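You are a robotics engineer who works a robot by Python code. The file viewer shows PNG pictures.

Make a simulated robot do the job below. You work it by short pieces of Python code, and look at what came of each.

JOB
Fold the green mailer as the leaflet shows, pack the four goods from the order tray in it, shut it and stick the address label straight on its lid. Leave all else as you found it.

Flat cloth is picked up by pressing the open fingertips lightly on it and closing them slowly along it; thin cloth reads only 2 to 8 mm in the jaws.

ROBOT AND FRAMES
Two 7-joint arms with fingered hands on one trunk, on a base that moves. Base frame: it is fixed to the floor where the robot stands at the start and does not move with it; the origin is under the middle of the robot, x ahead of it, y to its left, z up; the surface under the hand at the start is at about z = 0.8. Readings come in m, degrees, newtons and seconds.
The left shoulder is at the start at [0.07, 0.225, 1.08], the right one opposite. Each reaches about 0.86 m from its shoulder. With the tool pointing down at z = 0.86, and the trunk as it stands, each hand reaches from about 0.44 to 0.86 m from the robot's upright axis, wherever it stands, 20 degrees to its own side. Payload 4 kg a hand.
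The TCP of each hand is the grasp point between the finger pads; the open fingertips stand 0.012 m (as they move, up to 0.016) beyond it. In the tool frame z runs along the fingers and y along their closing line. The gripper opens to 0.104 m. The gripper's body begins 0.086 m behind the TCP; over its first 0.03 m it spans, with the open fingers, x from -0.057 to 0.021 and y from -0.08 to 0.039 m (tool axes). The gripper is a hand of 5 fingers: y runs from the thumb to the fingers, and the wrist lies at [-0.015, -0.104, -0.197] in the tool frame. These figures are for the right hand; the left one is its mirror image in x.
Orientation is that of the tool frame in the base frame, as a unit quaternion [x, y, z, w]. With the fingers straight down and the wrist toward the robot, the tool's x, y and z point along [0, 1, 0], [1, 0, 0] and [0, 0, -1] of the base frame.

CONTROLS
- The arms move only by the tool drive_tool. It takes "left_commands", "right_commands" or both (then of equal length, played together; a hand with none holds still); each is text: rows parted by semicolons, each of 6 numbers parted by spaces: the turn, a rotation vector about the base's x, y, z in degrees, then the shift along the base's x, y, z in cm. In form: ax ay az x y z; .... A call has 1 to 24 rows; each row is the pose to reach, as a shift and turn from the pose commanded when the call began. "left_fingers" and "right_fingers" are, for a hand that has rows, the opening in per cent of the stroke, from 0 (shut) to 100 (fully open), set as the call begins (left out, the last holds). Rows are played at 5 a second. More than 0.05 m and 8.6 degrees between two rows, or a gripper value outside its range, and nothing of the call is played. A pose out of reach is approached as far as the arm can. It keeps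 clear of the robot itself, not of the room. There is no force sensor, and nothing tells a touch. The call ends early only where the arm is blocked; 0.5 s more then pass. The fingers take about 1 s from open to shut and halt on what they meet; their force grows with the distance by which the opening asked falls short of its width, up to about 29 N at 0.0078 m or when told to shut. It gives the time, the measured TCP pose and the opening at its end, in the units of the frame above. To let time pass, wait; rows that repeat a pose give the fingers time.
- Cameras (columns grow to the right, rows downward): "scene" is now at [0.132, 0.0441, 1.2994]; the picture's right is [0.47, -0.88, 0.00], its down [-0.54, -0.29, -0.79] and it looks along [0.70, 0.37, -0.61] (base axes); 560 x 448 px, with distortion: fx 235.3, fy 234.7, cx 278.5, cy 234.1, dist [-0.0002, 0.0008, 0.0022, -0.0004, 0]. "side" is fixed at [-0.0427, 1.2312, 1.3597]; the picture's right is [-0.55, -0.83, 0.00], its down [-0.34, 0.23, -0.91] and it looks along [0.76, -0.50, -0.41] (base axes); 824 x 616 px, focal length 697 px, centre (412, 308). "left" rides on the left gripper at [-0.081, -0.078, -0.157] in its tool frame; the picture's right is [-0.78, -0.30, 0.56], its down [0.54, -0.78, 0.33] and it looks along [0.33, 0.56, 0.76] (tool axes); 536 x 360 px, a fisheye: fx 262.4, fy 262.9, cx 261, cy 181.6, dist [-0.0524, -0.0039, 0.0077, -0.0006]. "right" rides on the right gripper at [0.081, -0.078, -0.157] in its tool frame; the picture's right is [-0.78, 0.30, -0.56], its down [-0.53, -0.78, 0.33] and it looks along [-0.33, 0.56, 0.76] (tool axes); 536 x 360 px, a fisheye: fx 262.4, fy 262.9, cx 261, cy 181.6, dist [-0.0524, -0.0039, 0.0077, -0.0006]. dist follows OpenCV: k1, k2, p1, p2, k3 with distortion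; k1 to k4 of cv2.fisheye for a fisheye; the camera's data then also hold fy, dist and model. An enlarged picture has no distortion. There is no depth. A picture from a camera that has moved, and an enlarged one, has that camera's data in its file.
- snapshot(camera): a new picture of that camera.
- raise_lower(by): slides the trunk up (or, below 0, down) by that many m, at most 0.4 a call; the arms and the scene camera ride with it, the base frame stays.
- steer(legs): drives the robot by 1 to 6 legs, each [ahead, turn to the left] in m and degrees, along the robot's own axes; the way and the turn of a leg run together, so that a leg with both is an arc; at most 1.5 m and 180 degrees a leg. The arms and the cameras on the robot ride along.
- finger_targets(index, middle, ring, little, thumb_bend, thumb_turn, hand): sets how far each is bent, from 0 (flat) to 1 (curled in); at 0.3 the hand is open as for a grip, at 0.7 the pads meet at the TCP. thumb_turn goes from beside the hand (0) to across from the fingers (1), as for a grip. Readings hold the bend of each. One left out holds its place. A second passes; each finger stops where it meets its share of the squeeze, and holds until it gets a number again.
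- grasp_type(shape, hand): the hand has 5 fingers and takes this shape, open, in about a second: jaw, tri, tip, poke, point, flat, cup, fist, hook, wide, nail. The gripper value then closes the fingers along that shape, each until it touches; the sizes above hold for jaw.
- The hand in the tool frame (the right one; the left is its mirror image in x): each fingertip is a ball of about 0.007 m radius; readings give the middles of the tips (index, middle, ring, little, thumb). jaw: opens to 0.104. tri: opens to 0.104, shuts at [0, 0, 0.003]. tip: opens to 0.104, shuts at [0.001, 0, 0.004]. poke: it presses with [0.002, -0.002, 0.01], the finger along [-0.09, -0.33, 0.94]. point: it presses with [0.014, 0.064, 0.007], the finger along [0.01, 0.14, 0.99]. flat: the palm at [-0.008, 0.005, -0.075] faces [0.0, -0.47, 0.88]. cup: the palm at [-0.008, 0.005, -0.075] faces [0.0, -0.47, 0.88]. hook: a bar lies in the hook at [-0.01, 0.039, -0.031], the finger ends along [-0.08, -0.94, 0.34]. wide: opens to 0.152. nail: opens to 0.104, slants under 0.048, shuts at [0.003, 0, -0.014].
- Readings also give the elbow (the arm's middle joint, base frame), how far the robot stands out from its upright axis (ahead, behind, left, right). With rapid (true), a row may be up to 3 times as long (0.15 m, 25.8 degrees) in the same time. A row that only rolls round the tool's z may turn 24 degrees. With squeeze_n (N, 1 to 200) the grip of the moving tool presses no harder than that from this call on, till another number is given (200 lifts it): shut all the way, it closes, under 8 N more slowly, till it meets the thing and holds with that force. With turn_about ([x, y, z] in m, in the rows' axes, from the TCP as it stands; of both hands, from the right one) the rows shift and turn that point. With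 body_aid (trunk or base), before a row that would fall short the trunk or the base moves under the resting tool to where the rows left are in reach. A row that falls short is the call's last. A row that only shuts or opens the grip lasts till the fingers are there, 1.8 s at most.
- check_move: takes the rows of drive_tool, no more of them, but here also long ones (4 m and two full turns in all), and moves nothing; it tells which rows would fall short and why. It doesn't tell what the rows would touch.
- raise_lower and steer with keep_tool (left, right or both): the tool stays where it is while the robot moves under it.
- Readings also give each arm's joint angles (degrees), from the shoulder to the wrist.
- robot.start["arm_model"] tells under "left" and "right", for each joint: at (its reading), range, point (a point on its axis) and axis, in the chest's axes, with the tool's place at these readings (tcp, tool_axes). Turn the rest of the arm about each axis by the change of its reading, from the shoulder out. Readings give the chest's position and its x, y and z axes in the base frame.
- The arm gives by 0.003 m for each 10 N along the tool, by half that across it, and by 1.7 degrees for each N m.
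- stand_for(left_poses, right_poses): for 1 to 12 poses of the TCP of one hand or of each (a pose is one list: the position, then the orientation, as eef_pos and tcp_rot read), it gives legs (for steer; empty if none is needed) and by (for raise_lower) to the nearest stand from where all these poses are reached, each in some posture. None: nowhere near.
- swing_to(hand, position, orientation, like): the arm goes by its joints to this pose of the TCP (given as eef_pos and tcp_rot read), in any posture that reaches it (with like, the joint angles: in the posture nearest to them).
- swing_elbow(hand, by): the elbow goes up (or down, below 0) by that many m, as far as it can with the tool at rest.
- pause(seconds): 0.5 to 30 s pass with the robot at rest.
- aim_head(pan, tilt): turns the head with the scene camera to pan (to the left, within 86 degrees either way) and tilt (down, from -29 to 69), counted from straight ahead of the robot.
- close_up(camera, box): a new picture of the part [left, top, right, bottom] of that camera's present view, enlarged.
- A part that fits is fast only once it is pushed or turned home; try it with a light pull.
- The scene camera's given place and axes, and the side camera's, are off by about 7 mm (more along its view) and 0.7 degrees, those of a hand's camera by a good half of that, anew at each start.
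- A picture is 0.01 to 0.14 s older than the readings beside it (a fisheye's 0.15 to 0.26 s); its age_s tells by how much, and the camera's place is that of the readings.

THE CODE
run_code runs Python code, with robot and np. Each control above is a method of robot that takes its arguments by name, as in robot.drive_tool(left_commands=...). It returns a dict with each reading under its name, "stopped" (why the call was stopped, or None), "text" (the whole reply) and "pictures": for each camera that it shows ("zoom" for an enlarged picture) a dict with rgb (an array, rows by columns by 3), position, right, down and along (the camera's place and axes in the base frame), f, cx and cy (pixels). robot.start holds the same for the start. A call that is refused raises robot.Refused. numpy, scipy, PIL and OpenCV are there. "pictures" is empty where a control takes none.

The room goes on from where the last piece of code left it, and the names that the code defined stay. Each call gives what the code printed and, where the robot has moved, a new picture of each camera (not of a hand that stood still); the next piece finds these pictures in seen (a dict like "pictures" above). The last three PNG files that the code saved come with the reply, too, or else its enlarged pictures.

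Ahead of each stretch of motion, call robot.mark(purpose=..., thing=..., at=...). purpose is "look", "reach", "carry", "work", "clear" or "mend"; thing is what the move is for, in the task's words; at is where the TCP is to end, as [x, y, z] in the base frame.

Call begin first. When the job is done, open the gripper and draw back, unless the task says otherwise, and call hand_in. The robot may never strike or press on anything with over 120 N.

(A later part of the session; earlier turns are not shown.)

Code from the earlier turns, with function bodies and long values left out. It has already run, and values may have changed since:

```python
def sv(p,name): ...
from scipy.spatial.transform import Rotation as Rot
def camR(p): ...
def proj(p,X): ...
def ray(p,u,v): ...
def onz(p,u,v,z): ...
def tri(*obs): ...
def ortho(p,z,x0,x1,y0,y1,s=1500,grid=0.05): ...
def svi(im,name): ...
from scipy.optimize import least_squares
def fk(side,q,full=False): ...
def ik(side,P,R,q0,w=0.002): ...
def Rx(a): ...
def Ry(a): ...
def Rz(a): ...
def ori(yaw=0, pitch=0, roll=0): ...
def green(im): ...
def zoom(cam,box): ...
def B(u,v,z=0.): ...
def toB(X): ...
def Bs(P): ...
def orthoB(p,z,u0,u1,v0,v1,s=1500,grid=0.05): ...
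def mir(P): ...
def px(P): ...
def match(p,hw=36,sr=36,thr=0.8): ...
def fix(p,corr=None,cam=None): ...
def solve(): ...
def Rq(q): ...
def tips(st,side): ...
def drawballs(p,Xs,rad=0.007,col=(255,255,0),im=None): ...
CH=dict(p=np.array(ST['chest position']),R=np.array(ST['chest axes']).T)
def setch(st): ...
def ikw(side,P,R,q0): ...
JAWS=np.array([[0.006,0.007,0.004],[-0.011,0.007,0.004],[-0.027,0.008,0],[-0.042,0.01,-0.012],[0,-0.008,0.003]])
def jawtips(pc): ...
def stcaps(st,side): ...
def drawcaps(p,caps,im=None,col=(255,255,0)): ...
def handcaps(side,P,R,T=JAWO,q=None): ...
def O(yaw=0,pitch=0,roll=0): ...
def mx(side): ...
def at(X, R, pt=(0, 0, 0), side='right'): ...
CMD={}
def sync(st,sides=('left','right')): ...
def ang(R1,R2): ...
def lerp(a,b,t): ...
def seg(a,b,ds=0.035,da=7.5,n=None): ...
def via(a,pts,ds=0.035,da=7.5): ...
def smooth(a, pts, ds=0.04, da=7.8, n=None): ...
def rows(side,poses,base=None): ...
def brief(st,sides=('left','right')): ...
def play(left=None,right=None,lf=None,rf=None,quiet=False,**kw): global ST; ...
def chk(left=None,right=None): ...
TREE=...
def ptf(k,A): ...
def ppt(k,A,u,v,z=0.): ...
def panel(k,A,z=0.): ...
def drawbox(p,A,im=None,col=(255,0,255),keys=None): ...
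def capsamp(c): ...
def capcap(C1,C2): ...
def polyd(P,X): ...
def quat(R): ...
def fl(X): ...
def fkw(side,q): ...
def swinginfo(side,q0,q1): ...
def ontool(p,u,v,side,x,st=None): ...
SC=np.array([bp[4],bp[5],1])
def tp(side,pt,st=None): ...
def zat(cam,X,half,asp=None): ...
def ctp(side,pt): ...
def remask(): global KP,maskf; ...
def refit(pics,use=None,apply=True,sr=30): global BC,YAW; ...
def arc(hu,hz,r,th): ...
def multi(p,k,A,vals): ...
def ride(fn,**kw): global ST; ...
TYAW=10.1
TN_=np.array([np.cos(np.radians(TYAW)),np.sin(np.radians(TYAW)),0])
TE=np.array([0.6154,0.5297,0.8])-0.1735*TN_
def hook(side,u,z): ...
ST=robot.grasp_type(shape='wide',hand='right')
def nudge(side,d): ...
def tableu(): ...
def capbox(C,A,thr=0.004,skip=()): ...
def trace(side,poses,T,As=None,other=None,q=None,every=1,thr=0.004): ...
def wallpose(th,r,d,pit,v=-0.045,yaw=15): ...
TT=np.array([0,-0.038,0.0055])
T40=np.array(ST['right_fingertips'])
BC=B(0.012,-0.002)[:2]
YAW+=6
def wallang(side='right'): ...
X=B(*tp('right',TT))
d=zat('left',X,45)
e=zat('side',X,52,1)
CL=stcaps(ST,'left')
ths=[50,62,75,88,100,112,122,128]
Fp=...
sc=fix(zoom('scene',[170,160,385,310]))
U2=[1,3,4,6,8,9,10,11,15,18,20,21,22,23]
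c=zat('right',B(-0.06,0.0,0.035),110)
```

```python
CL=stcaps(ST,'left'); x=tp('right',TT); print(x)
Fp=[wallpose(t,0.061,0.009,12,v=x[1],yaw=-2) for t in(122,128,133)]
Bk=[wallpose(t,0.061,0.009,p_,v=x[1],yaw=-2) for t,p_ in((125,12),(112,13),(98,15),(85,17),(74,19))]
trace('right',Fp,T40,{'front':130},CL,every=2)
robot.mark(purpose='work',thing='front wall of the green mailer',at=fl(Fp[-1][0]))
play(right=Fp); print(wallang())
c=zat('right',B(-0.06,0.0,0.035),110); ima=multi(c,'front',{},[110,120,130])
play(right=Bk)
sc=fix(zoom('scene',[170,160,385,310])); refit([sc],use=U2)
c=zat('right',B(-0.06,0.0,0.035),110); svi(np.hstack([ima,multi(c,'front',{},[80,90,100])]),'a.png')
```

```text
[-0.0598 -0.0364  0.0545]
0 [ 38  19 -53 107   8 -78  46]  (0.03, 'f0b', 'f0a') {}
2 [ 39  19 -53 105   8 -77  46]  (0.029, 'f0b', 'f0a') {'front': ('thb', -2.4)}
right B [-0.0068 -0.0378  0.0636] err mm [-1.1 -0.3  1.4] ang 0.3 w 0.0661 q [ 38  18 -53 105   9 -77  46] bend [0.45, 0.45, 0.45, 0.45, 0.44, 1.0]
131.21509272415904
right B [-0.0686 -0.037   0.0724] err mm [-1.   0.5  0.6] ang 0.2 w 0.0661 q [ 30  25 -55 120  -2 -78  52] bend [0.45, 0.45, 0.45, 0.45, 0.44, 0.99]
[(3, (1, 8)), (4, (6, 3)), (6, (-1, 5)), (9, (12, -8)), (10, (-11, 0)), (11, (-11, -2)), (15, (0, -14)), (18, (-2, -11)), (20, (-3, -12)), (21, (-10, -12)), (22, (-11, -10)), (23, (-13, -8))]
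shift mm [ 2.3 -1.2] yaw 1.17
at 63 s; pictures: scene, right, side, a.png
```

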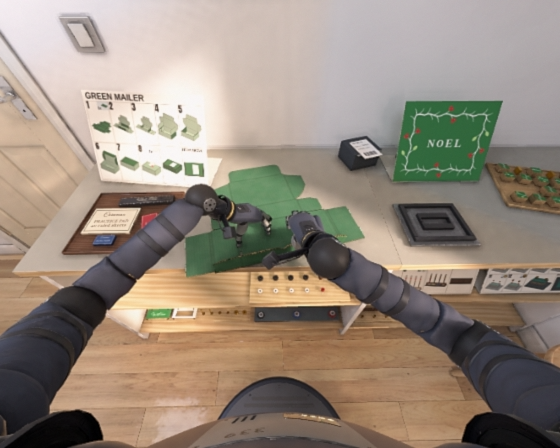

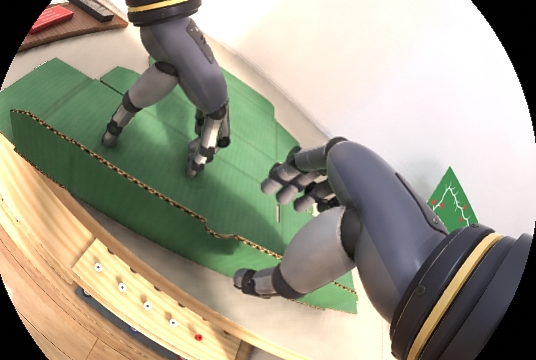

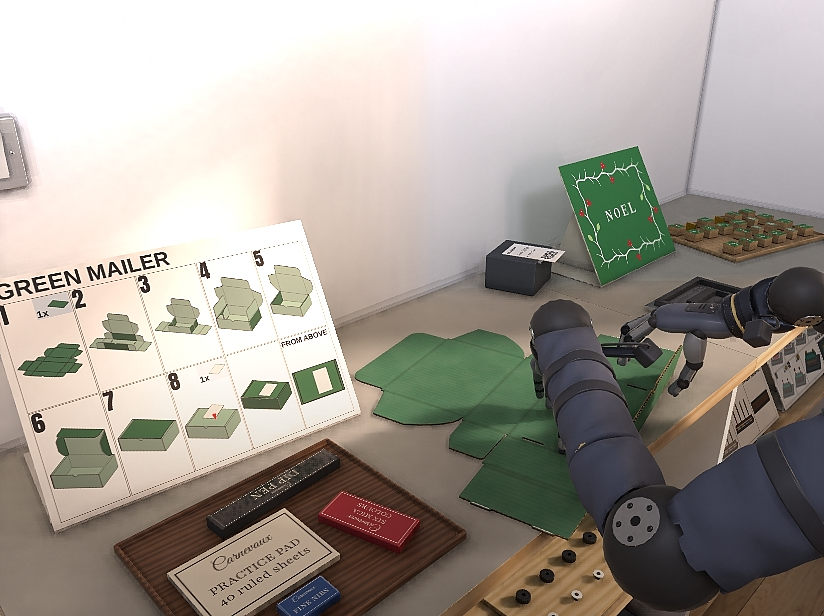

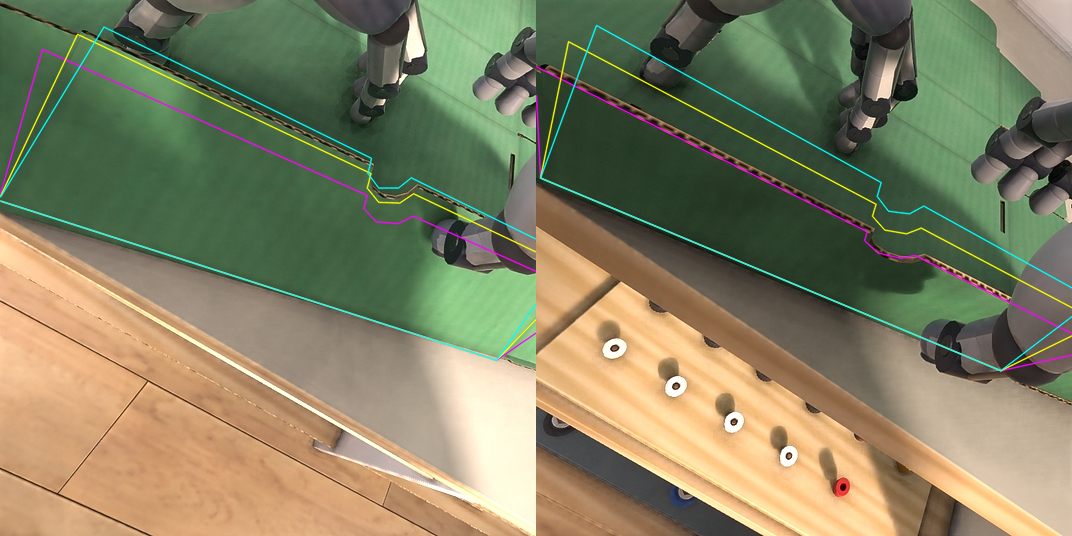

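```python
CL=stcaps(ST,'left'); x=tp('right',TT); print(capbox(CL,{'front':137},thr=0.02))
Fp=[wallpose(t,0.063,0.009,p_,v=x[1],yaw=-2) for t,p_ in((86,17),(100,15),(114,13),(126,12),(136,11),(143,10))]
trace('right',Fp,T40,{'front':134},CL,every=5)
robot.mark(purpose='work',thing='front wall of the green mailer',at=fl(Fp[-1][0]))
play(right=Fp); print(wallang())
sc=fix(zoom('scene',[170,160,385,310])); refit([sc],use=[3,4,6,10,11,15,18,20,21,22,23]); print(wallang())
c=zat('right',B(-0.05,0.0,0.03),110); svi(np.hstack([multi(c,'front',{},[125,135,145]),c['rgb']]),'a.png')
```

```text
{'floor': ('thb', -2.7), 'front': ('thb', 6.5), 'back': ('f3b', 19.1), 'earFL': ('thb', 7.8), 'outL': ('thb', -0.8), 'table': ('thb', 0.3)}
0 [ 33  24 -54 117   2 -78  50]  (0.045, 'f0b', 'f0a') {}
5 [ 41  17 -53 100  11 -75  44]  (0.027, 'f0b', 'f1a') {'front': ('thb', -9.0)}
right B [ 0.0025 -0.0334  0.0571] err mm [-2.1  0.2  1.8] ang 0.2 w 0.0659 q [ 40  17 -53 100  11 -75  44] bend [0.45, 0.45, 0.45, 0.45, 0.44, 1.0]
140.5075377373601
[(3, (1, 3)), (4, (3, 0)), (6, (0, 3)), (10, (-5, -1)), (11, (-5, -2)), (15, (-1, -6)), (21, (-5, -6)), (22, (-5, -6)), (23, (-6, -5))]
shift mm [ 1.5 -0.6] yaw 0.56
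139.45385675006153
at 64 s; pictures: scene, right, side, a.png
```

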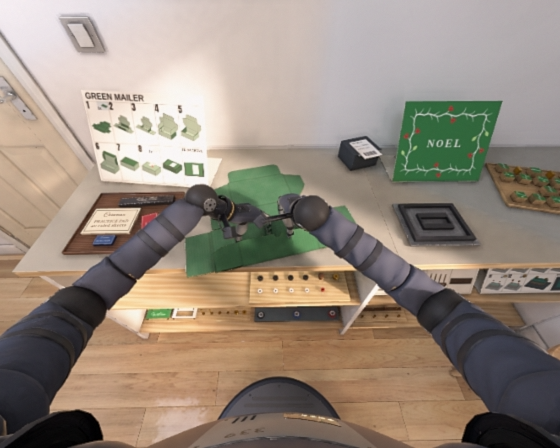

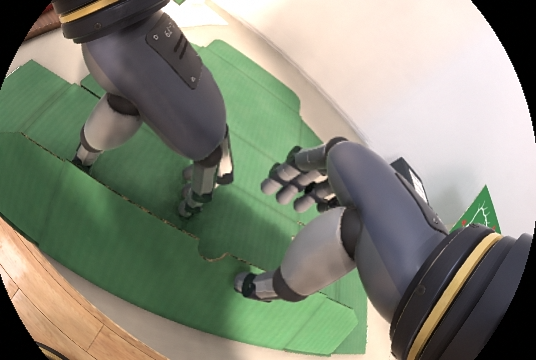

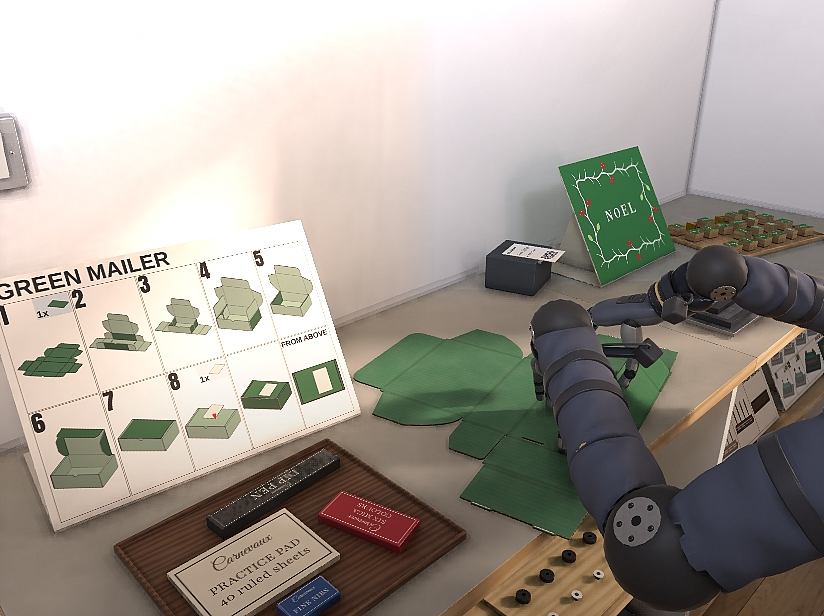

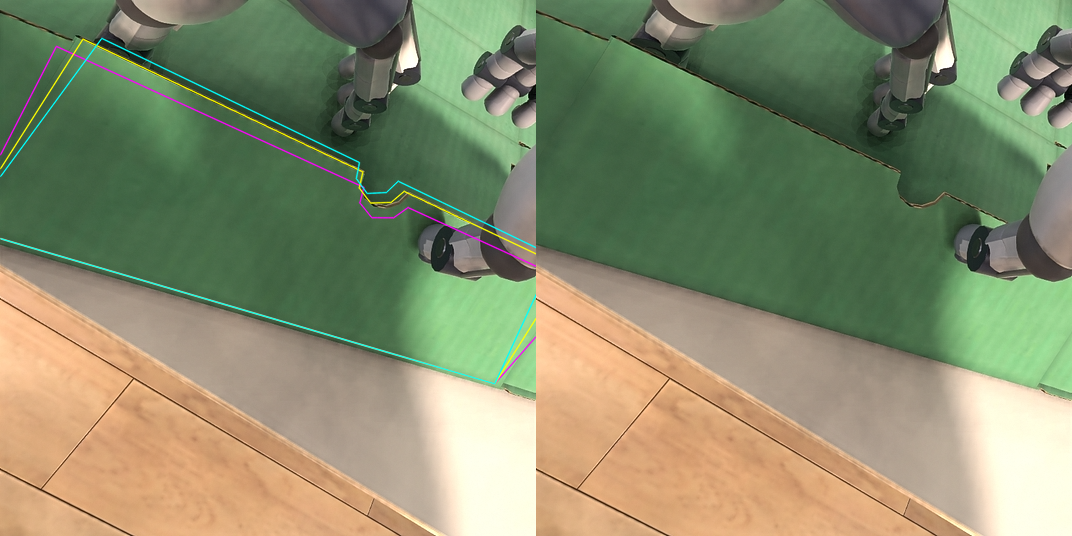

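```python
def toT(X): d=np.array(X)-TE; return np.array([d@TN_,d@np.array([-TN_[1],TN_[0],0]),d[2]-0.003])
def T(n,t,z=0.): return TE+n*TN_+t*np.array([-TN_[1],TN_[0],0])+[0,0,z+0.003]
def OT(yaw=0,pitch=0,roll=0): return Rz(TYAW)@ori(yaw,pitch,roll)
print(toT(B(0,0)),YAW-TYAW,toT(CH['p']))
x=tp('right',TT)
Bk=[wallpose(t,0.063,0.009,p_,v=x[1],yaw=-2) for t,p_ in((132,11),(118,13),(104,15),(90,16),(80,17))]
wait=(T(0.14,-0.30,0.12),OT(55,8))
Rp=Bk+smooth(Bk[-1],[(Bk[-1][0]+[0,-0.02,0.055],Bk[-1][1]),wait])
a=CMD['left']; PV=-0.05
pin=at(B(-0.0772,PV,0.026),O(0,8),side='left')
Lp=[a]*5+smooth(a,[(a[0]+[0,0,0.02],a[1]),(B(-0.02,0.06,0.115),O(-45,2)),(B(-0.075,PV+0.01,0.115),O(-3,8)),(pin[0]+[0,0,0.05],pin[1]),pin],ds=0.035)
T35=jawtips(45); q=np.array(ST['right_joint angles']); CR=[]
for p_ in Rp: q,_,_=ikw('right',*p_,q); CR.append(handcaps('right',*p_,T40,q))
print(len(Lp),len(Rp),q.round())
trace('left',Lp,jawtips(85),{'front':90},CR,every=2)
chk(Lp,Rp)
```

```text
[0.1045 0.0023 0.    ] 14.245031814232012 [-0.4692  0.0001  0.3778]
17 13 [ 49.  47. -35.  78.  89. -70. -44.]
0 [ 41  28 -48  88  59 -64 -20]  (0.033, 'f1a', 'f0b') {'floor': ('thb', -9.0), 'outL': ('thb', -7.2), 'table': ('f1b', -7.0)}
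2 [ 41  28 -48  88  59 -64 -20]  (0.04, 'f0a', 'f0b') {'floor': ('thb', -9.0), 'outL': ('thb', -7.2), 'table': ('f1b', -7.0)}
4 [ 41  28 -48  88  59 -64 -20]  (0.049, 'f0a', 'f0b') {'floor': ('thb', -9.0), 'outL': ('thb', -7.2), 'table': ('f1b', -7.0)}
6 [ 42  29 -45 101  49 -72   2]  (0.082, 'f0a', 'f0b') {}
8 [ 42  25 -44 110  35 -82  23]  (0.13, 'cam', 'cam') {}
10 [ 42  18 -48 113  19 -93  40]  (0.167, 'cam', 'cam') {}
12 [  42    8  -54  110    4 -103   54]  (0.201, 'cam', 'cam') {}
14 [  41   -2  -59  101   -9 -109   67]  (0.139, 'cam', 'cam') {}
16 [  36   -1  -63   94  -12 -101   73]  (0.154, 'cam', 'cam') {}
every row is in reach
left fingertips at the last pose, as now bent (base frame): [[0.543, 0.456, 0.832], [0.537, 0.472, 0.832], [0.527, 0.485, 0.835], [0.517, 0.497, 0.848], [0.452, 0.422, 0.819]]
right fingertips at the last pose, as now bent (base frame): [[0.646, 0.267, 0.925], [0.66, 0.26, 0.925], [0.677, 0.253, 0.929], [0.69, 0.247, 0.941], [0.618, 0.191, 0.914]]
at 64 s; pictures: scene, side
```

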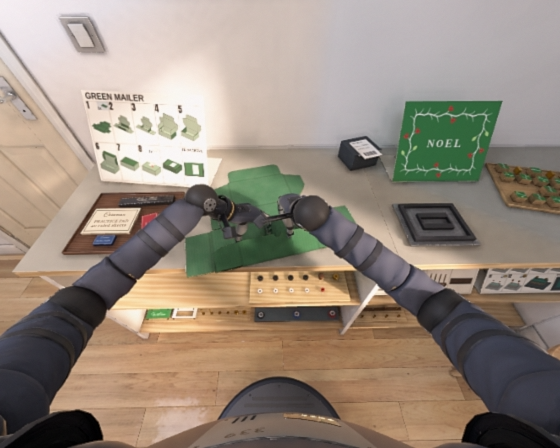

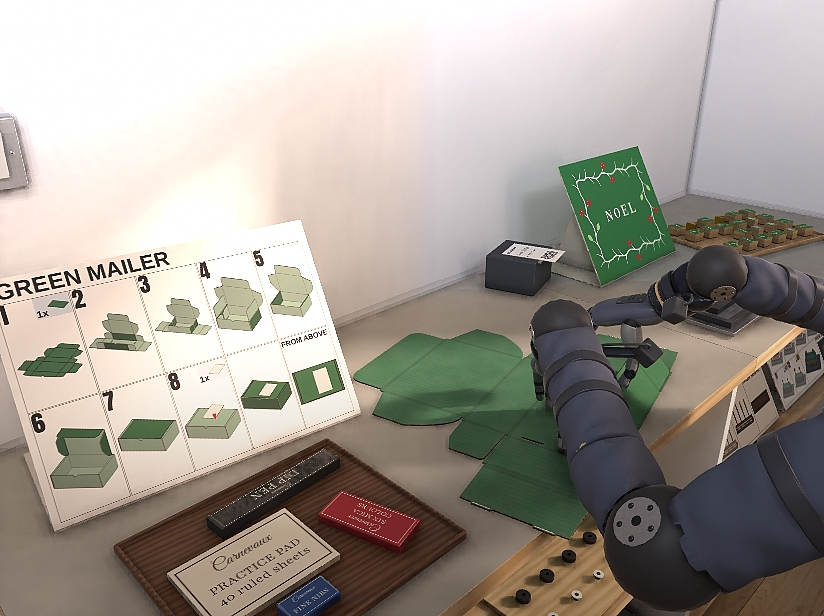

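```python
robot.mark(purpose='reach',thing='front wall of the green mailer (as a handle)',at=fl(pin[0]))
play(Lp[:8],Rp[:8],quiet=True); play(Lp[8:],Rp[8:],lf=30)
ST=robot.grasp_type(shape='flat',hand='right'); print(ST['right_fingertips'],ST['right_bend'])
sc=fix(zoom('scene',[170,160,385,310])); refit([sc],use=[3,4,6,10,11,15,18,20,21,22,23])
c=zat('left',B(-0.07,-0.1,0.03),100); d=zat('right',B(-0.07,-0.1,0.03),70); svi(np.hstack([multi(c,'front',{},[85,90,95]),multi(d,'front',{},[85,90,95])]),'a.png')
print(toB(tips(ST,'left')))
```

```text
left B [-0.0771 -0.05    0.0253] err mm [ 0.1 -0.  -0.7] ang 0.4 w 0.0461 q [  37    0  -64   95  -11 -102   74] bend [0.52, 0.53, 0.53, 0.52, 0.52, 1.0]
right B [-0.0401 -0.3     0.1194] err mm [-0.1  1.7 -0.6] ang 0.3 w 0.064 q [ 51  50 -40  79  92 -68 -44] bend [0.45, 0.45, 0.45, 0.45, 0.46, 0.99]
[[0.0113, 0.0921, -0.0198], [-0.0113, 0.1012, -0.0121], [-0.0323, 0.0949, -0.0216], [-0.0541, 0.0721, -0.0311], [0.0459, 0.0533, -0.0456]] [0.05, 0.04, 0.02, 0.07, 0.73, 0.21]
[(3, (1, 2)), (4, (2, -2)), (6, (0, 1)), (10, (-3, -2)), (11, (-3, -2)), (15, (-1, -4)), (18, (-1, -3)), (20, (-2, -5)), (21, (-4, -5)), (22, (-4, -4)), (23, (-5, -4))]
shift mm [ 1.2 -0.2] yaw 0.35
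[[-0.0485 -0.0558  0.0258]
 [-0.0481 -0.0375  0.0256]
 [-0.0486 -0.0227  0.0297]
 [-0.0469 -0.0067  0.0416]
 [-0.1076 -0.0491  0.0186]]
at 71 s; pictures: scene, right, left, side, a.png
```

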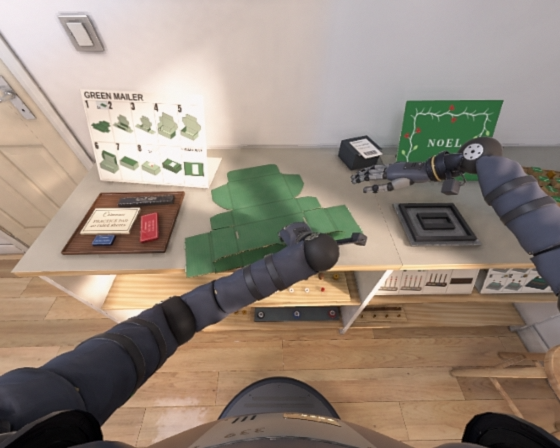

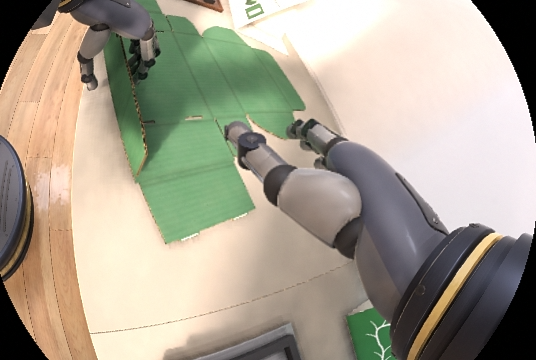

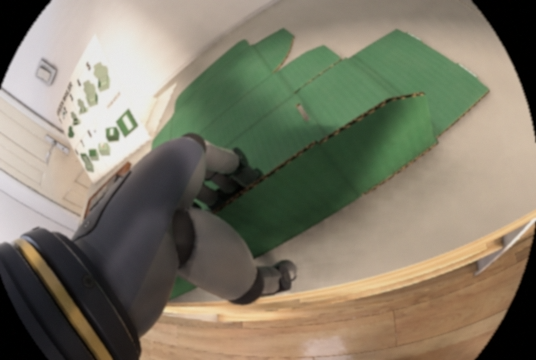

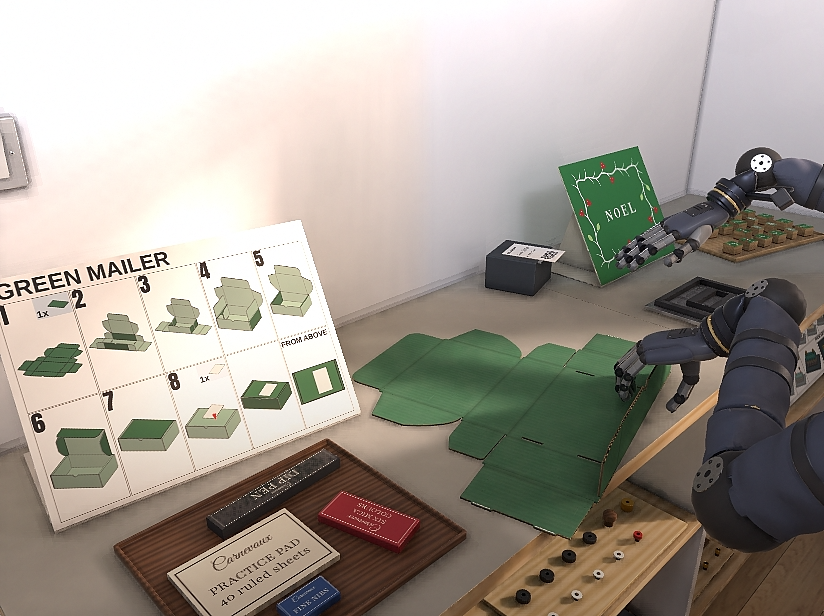

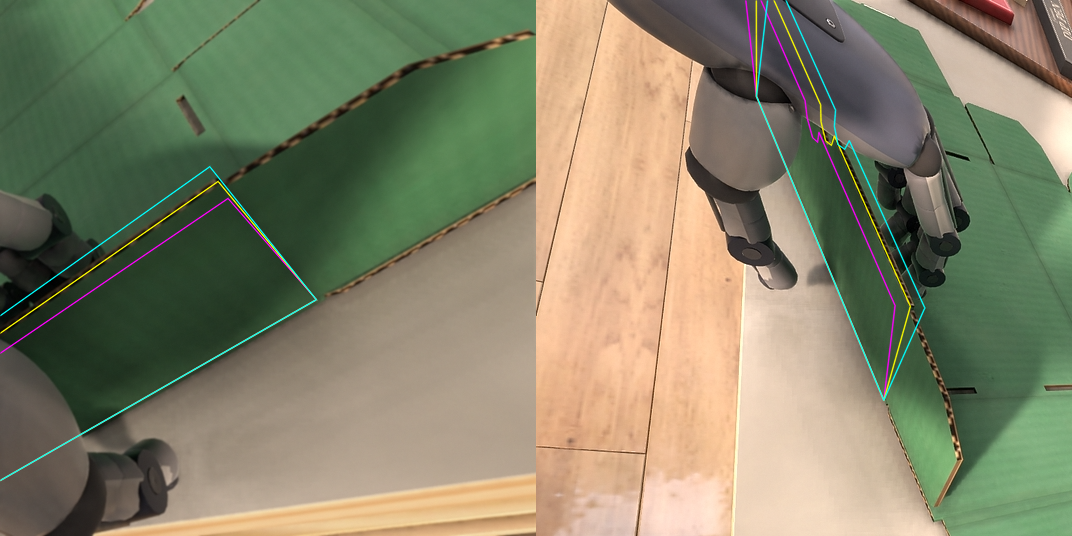

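```python
def frame(n,t,yaw): 
    global BC,YAW
    BC=T(n,t)[:2].copy(); YAW=TYAW+yaw
old=(BC.copy(),YAW)
pin=at(B(-0.0768,PV,0.026),O(0,8),side='left')
frame(0.095,0.0,-22)
upL=at(B(-0.0768+0.008,PV,0.026+0.135),O(0,-4),side='left'); dnL=at(B(-0.0768,PV,0.026),O(0,8),side='left')
new=(BC.copy(),YAW); BC,YAW=old[0].copy(),old[1]
Lp=smooth(pin,[lerp(pin,(upL[0],pin[1]),0.25),upL],ds=0.02,da=3.5)
trace('left',Lp,JAWS,{'front':90},every=3,thr=-1); chk(Lp)
```

```text
0 [  38    0  -63   98  -10 -105   73]   {}
3 [  41    4  -59  107   -1 -107   63]   {}
6 [  43    6  -55  111    9 -107   54]   {}
9 [  46    8  -50  114   20 -108   45]   {}
11 [  48    9  -47  114   27 -109   40]   {}
every row is in reach
left fingertips at the last pose, as now bent (base frame): [[0.488, 0.469, 0.958], [0.491, 0.485, 0.958], [0.495, 0.501, 0.962], [0.502, 0.516, 0.973], [0.431, 0.487, 0.963]]
at 71 s; pictures: scene, side
```

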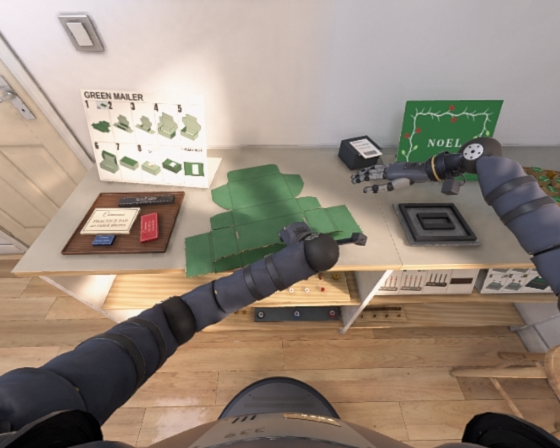

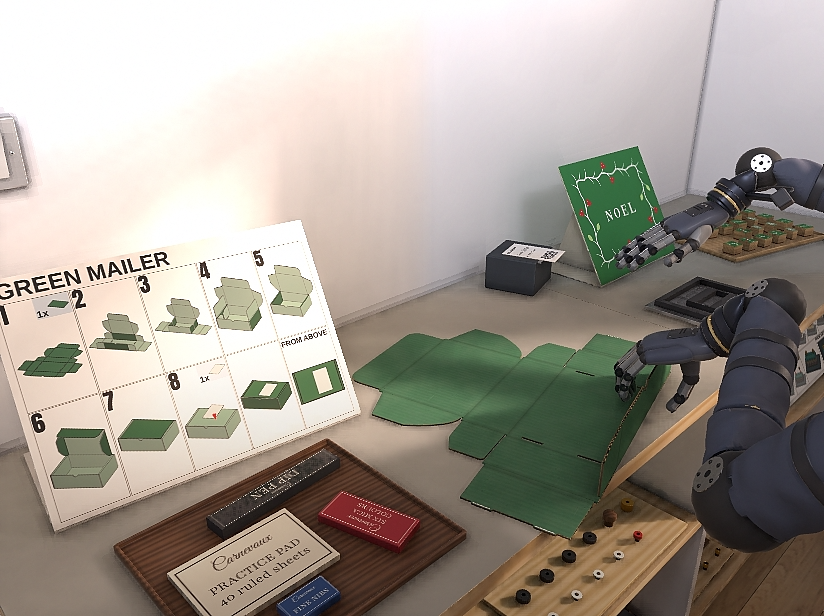

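```python
robot.mark(purpose='reach',thing='front wall of the green mailer (as a handle)',at=fl(pin[0]))
play([pin],lf=0); print(ST['left_fingertips'])
ST=robot.finger_targets(hand='right',index=0.0,middle=0.95,ring=0.95,little=0.95,thumb_bend=0.55,thumb_turn=1.0); print(ST['right_fingertips'],ST['right_bend'])
c=zat('side',np.array(ST['right_eef_pos'])+[0,0,0.04],65); svi(drawballs(c,tips(ST,'right')),'a.png')
c=zat('scene',np.array(ST['right_eef_pos'])+[0,0,0.04],45); svi(drawballs(c,tips(ST,'right')),'b.png')
c=zat('right',np.array(ST['left_eef_pos'])+[0,0,0.02],45); svi(c['rgb'],'c.png')
```

```text
left B [-0.0773 -0.0506  0.0254] err mm [-0.5 -0.6 -0.6] ang 0.6 w 0.0337 q [  37    0  -64   94  -11 -101   74] bend [0.59, 0.57, 0.59, 0.56, 0.57, 1.0]
[[-0.0054, 0.0219, 0.0041], [0.011, 0.024, 0.0049], [0.0273, 0.0216, -0.0004], [0.0423, 0.0282, -0.012], [0.0, -0.0242, 0.0025]]
[[0.0124, 0.0961, -0.0248], [-0.0109, 0.0488, 0.0107], [-0.0316, 0.0404, 0.0026], [-0.0581, 0.0376, -0.0124], [0.0739, 0.0104, -0.0347]] [0.0, 0.36, 0.42, 0.46, 0.74, 0.26]
at 73 s; pictures: scene, right, left, side, a.png, b.png, c.png
```

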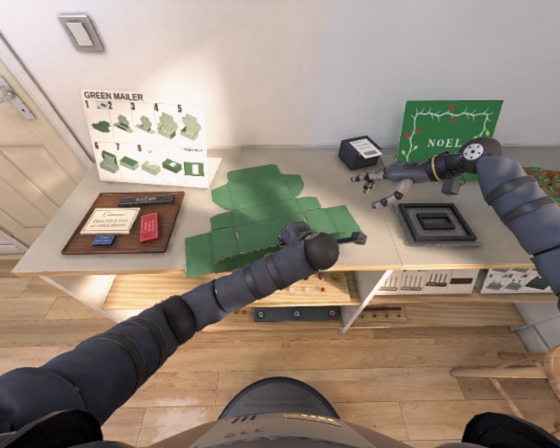

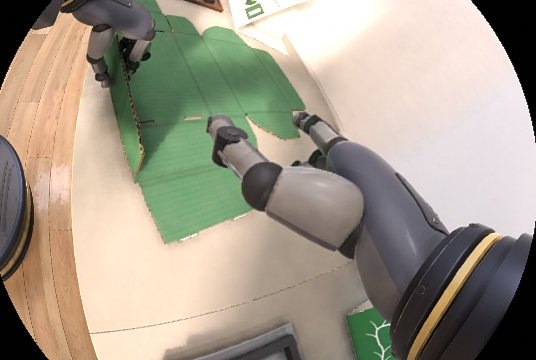

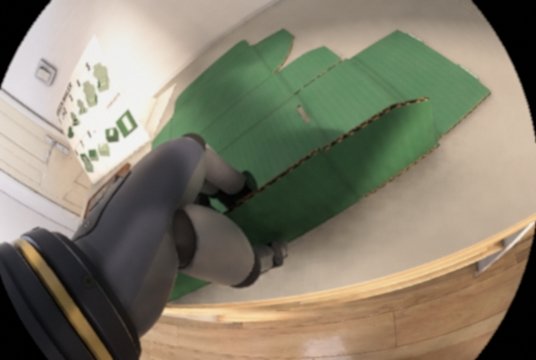

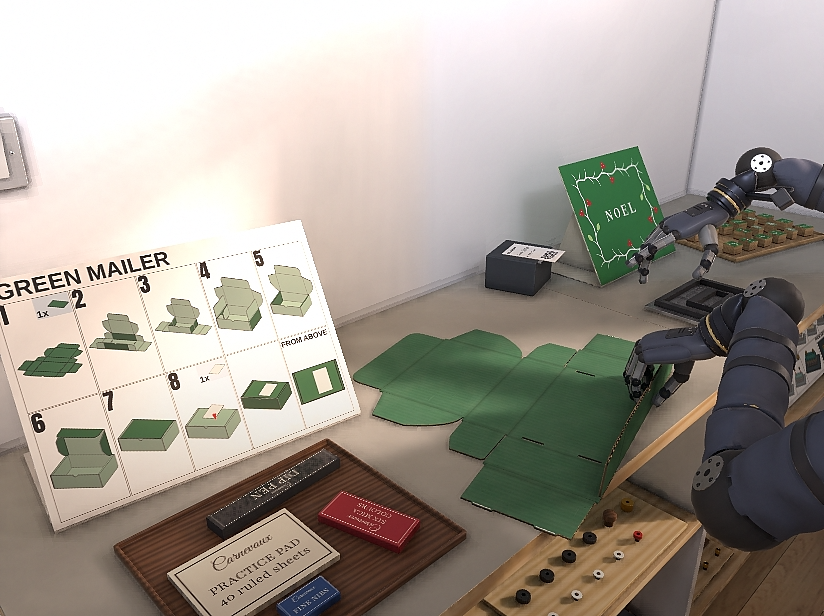

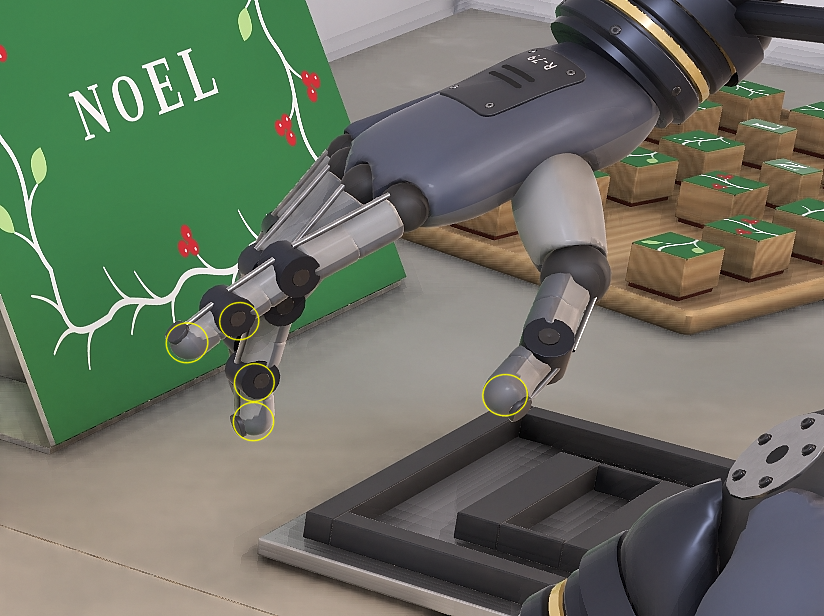

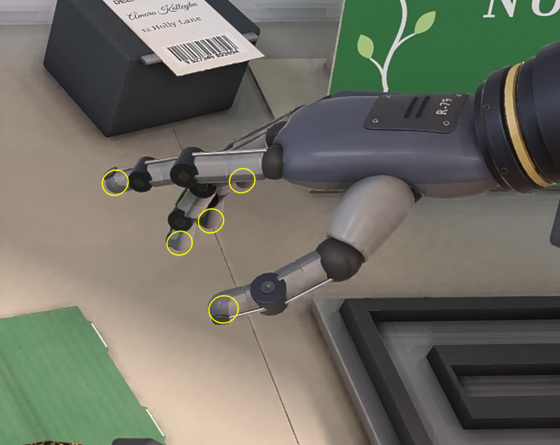

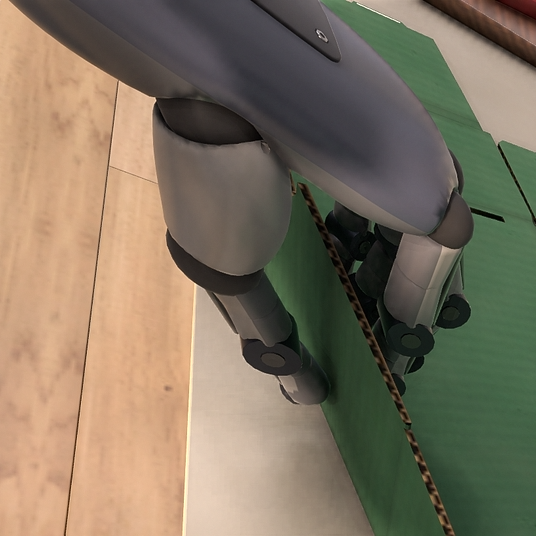

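```python
print(ST['left_width'],ST['left_fingertips'],ST['left_bend'])
r=robot.snapshot(camera='side'); print(r.keys()); print(r['text'])
ST=robot.pause(seconds=0.5); print(ST['text'])
```

```text
0.0002 [[-0.0063, 0.0038, 0.0051], [0.0102, 0.0066, 0.0039], [0.0276, 0.0037, 0.0009], [0.0425, 0.0071, -0.0119], [-0.0002, -0.0112, 0.0035]] [0.68, 0.7, 0.71, 0.71, 0.68, 1.0]
dict_keys(['stopped', 'text', 'taken', 'pictures'])
taken
clock: 73.6
left_eef_pos: [0.4991, 0.4418, 0.8283]
left_tcp_rot: [0.542, 0.837, 0.059, 0.039]
left_width: 0.0002
left_shape: wide
left_bend: [0.7, 0.71, 0.71, 0.72, 0.68, 1.0]
left_fingertips: [[-0.0059, 0.0027, 0.0037], [0.01, 0.0039, 0.0013], [0.0274, 0.003, -0.0001], [0.0435, 0.003, -0.0112], [-0.0012, -0.0093, 0.0025]]
left_joint angles: [37.2, -0.3, -64.2, 94.4, -11.2, -101.2, 74.3]
left_elbow: [0.225, 0.6642, 0.9258]
right_eef_pos: [0.6345, 0.2296, 0.9222]
right_tcp_rot: [0.215, 0.974, 0.067, 0.014]
right_width: 0.1178
right_shape: fingers
right_bend: [0.0, 0.58, 0.65, 0.64, 0.54, 0.35]
right_fingertips: [[0.0124, 0.0961, -0.0248], [-0.0106, 0.0191, 0.0063], [-0.0284, 0.015, 0.0], [-0.0505, 0.0146, -0.0106], [0.0725, -0.0218, -0.0227]]
right_joint angles: [51.2, 49.6, -40.4, 78.8, 92.3, -67.5, -43.7]
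right_elbow: [0.3054, -0.006, 1.0505]
trunk travel left (down, up): [-0.675, 0.265]
robot x, y, heading: [-0.0173, 0.4194, 8.6]
stands out: [0.679, 0.27, 0.308, 0.545]
chest position: [-0.0148, 0.4172, 1.1798]
chest axes: [[0.9882, 0.1532, -0.0002], [-0.1532, 0.9882, 0.0003], [0.0003, -0.0002, 1.0]]
head pan, tilt: [0.1, 52.0]
at 74 s; pictures: scene, right, side
```

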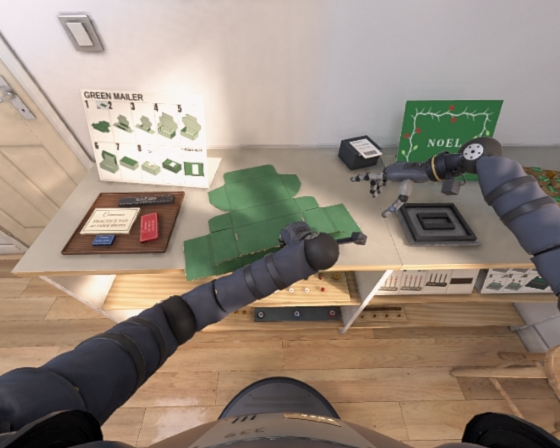

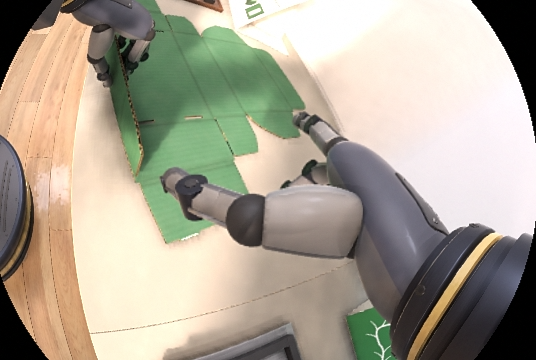

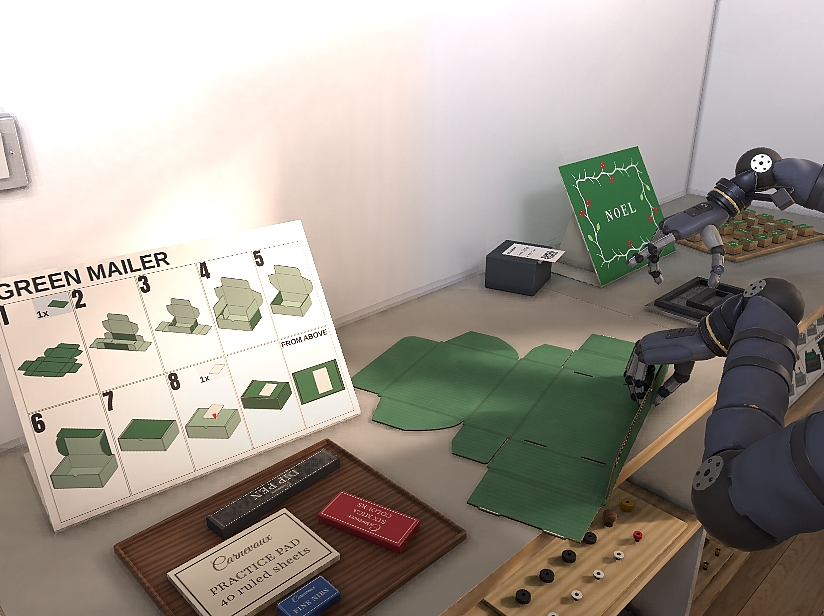

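```python
sc=fix(zoom('scene',[170,155,385,305])); BC=B(-0.003,0.004)[:2]; YAW+=2.5
refit([sc],use=[3,4,6,10,11,15,18,20,21,22,23],sr=36); refit([sc],use=[3,4,6,10,11,15,18,20,21,22,23])
svi(drawbox(sc,{'front':90}),'a.png')
c=zat('right',np.array(ST['left_eef_pos'])+[0,0,0.02],45); d=zat('left',np.array(ST['left_eef_pos'])+[0,0,0.01],70); svi(np.hstack([c['rgb'],d['rgb']]),'b.png')
print(toB(tips(ST,'left')),YAW)
```

```text
[(3, (5, -4)), (4, (3, -8)), (6, (5, -3)), (10, (8, -4)), (11, (9, -3)), (15, (3, 5)), (18, (4, 4)), (20, (5, 1)), (21, (6, 1)), (22, (7, 0)), (23, (7, 0))]
shift mm [ 0.6 -1.6] yaw -0.42
[(3, (1, 1)), (4, (0, -4)), (6, (0, 1)), (10, (0, -1)), (11, (1, -1)), (15, (-1, 2)), (18, (0, 2)), (20, (0, 0)), (21, (-1, 0)), (22, (0, -1)), (23, (-1, 0))]
shift mm [0.  0.2] yaw -0.04
[[-0.074  -0.0567  0.022 ]
 [-0.0725 -0.0408  0.0246]
 [-0.0728 -0.0234  0.0258]
 [-0.0736 -0.0072  0.0368]
 [-0.0859 -0.0515  0.0215]] 26.74377666951327
at 74 s; pictures: a.png, b.png
```

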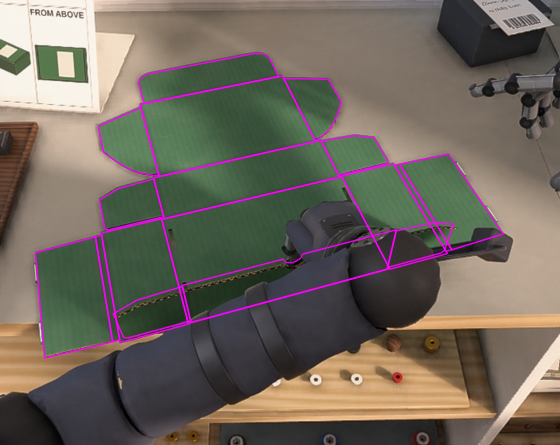

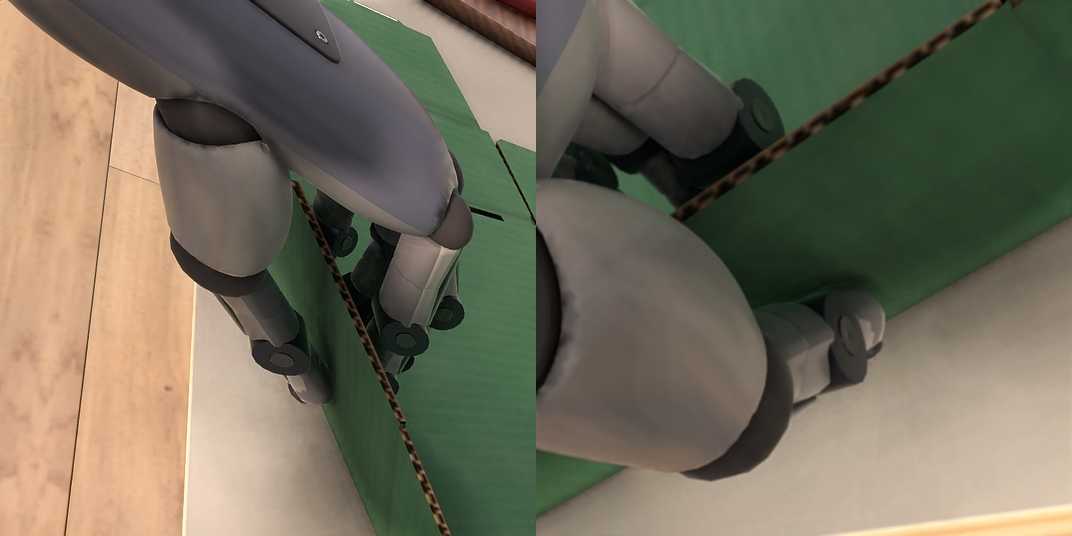

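```python
relP=toB(CMD['left'][0]); relR=Rz(-YAW)@CMD['left'][1]; print(relP)
frame(0.095,0.0,-22)
dnL=(B(*relP),Rz(YAW)@relR); upL=(B(*(relP+[0.008,0,0.135])),Rz(YAW)@Ry(12)@relR)
a=CMD['left']; Lp=smooth(a,[lerp(a,(upL[0],lerp(a,upL,0.5)[1]),0.25),upL],ds=0.02,da=3.0)
Rp=seg(CMD['right'],(T(0.12,-0.36,0.11),OT(62,18)),n=8)
robot.mark(purpose='carry',thing='green mailer (lift its front to get under the back wall)',at=fl(upL[0]))
play(Lp,Rp,squeeze_n=16); print(ST['left_fingertips'],ST['right_fingertips'],ST['right_bend'])
```

```text
[-0.0763 -0.0499  0.026 ]
left B [-0.0681 -0.0513  0.1614] err mm [ 0.2 -1.3  0.4] ang 0.5 w 0.0002 q [  53   14  -52  115   35 -103   45] bend [0.7, 0.71, 0.72, 0.72, 0.68, 1.0]
right B [ 0.1569 -0.3238  0.1101] err mm [-1.1  0.6  0.1] ang 0.2 w 0.1124 q [ 44  53 -31  69 109 -73 -68] bend [0.0, 0.9, 0.9, 0.9, 0.58, 0.99]
[[-0.0062, 0.004, 0.004], [0.0112, 0.0032, 0.0027], [0.0283, 0.0005, -0.0001], [0.0417, 0.0009, -0.0125], [-0.0012, -0.0093, 0.0025]] [[0.0124, 0.0961, -0.0248], [-0.0097, -0.0175, -0.0381], [-0.0238, -0.0199, -0.0437], [-0.0384, -0.0207, -0.048], [-0.0003, -0.0279, 0.0027]] [0.0, 0.9, 0.9, 0.9, 0.58, 0.99]
at 77 s; pictures: scene, right, left, side
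```

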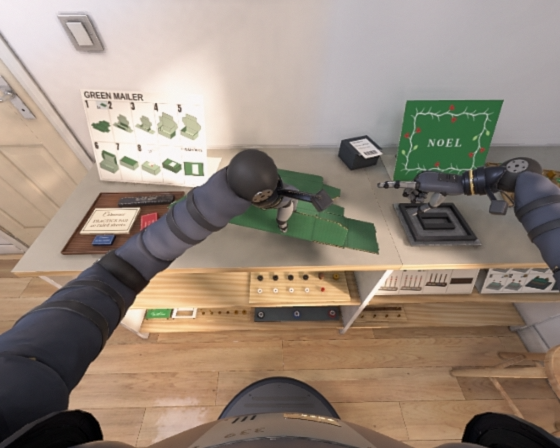

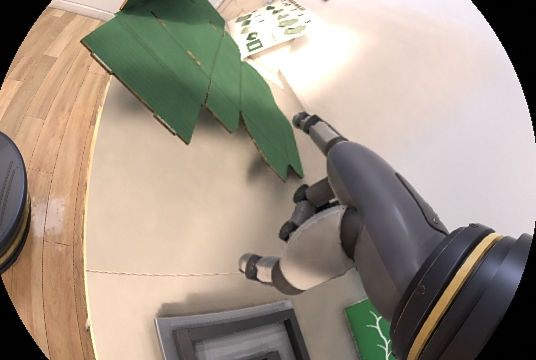

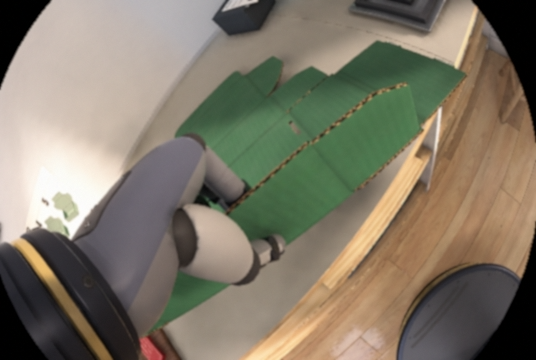

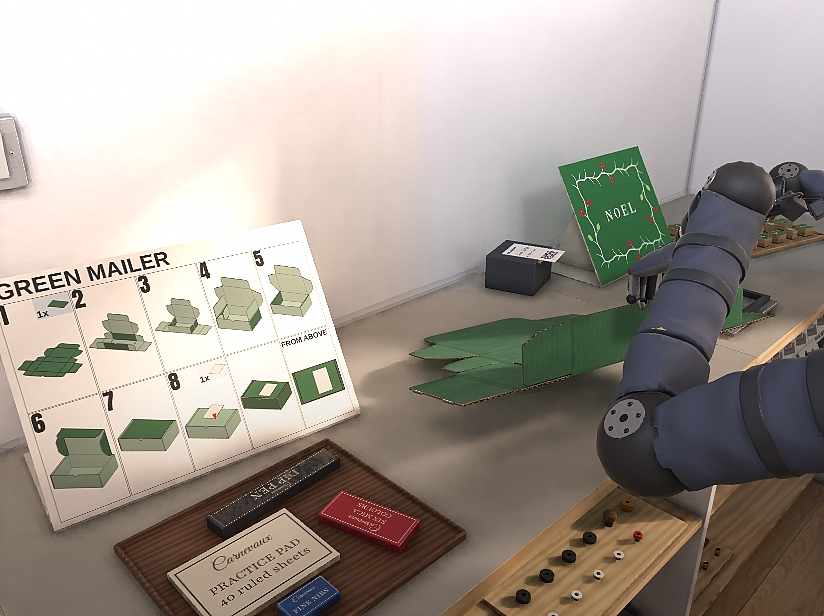

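```python
_ptf=ptf
def ptf(k,A):
    par,o,ax=TREE[k]
    if par is None:
        return Rot.from_euler('xyz',[A.get('rx',0),A.get('ry',0),A.get('rz',0)],degrees=True).as_matrix(),np.array([A.get('du',0),A.get('dv',0),A.get('dz',0)])/1000
    R,t=ptf(par,A); Ri=Rot.from_rotvec(np.radians(A.get(k,0))*np.array([ax[0],ax[1],0.])).as_matrix(); o=np.array([o[0],o[1],-0.0015])*SC
    return R@Ri,R@(o-Ri@o)+t
def fitpts(obs,A,free,prior=30):
    A=dict(A); x0=np.array([A.get(k,0) for k in free],float)
    def f(x):
        a={**A,**dict(zip(free,x))}; r=[]
        for p,k,u,v,px_,py_ in obs:
            X=B(*ppt(k,a,u,v,-0.0015)); r.append((proj(p,X)[0]-[px_,py_])/p['f']*np.linalg.norm(X-p['position'])*1000)
        return np.r_[np.concatenate(r),(x-x0)/prior]
    s=least_squares(f,x0,loss='soft_l1',f_scale=1.5); A.update({k:round(float(v),1) for k,v in zip(free,s.x)})
    print('res',np.linalg.norm(s.fun[:2*len(obs)].reshape(-1,2),axis=1).round(1)); print(A); return A
A0={'front':80,'dz':112,'ry':17,'du':5}
c=fix(zoom('right',[70,0,320,200])); s_=fix(zoom('side',[395,240,640,423])); d=fix(zoom('left',[165,20,480,260]))
svi(np.hstack([drawbox(c,A0),drawbox(d,A0)]),'a.png'); svi(np.hstack([c['rgb'],d['rgb']]),'b.png'); svi(s_['rgb'],'c.png')
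```

```text
at 77 s; pictures: a.png, b.png, c.png
```

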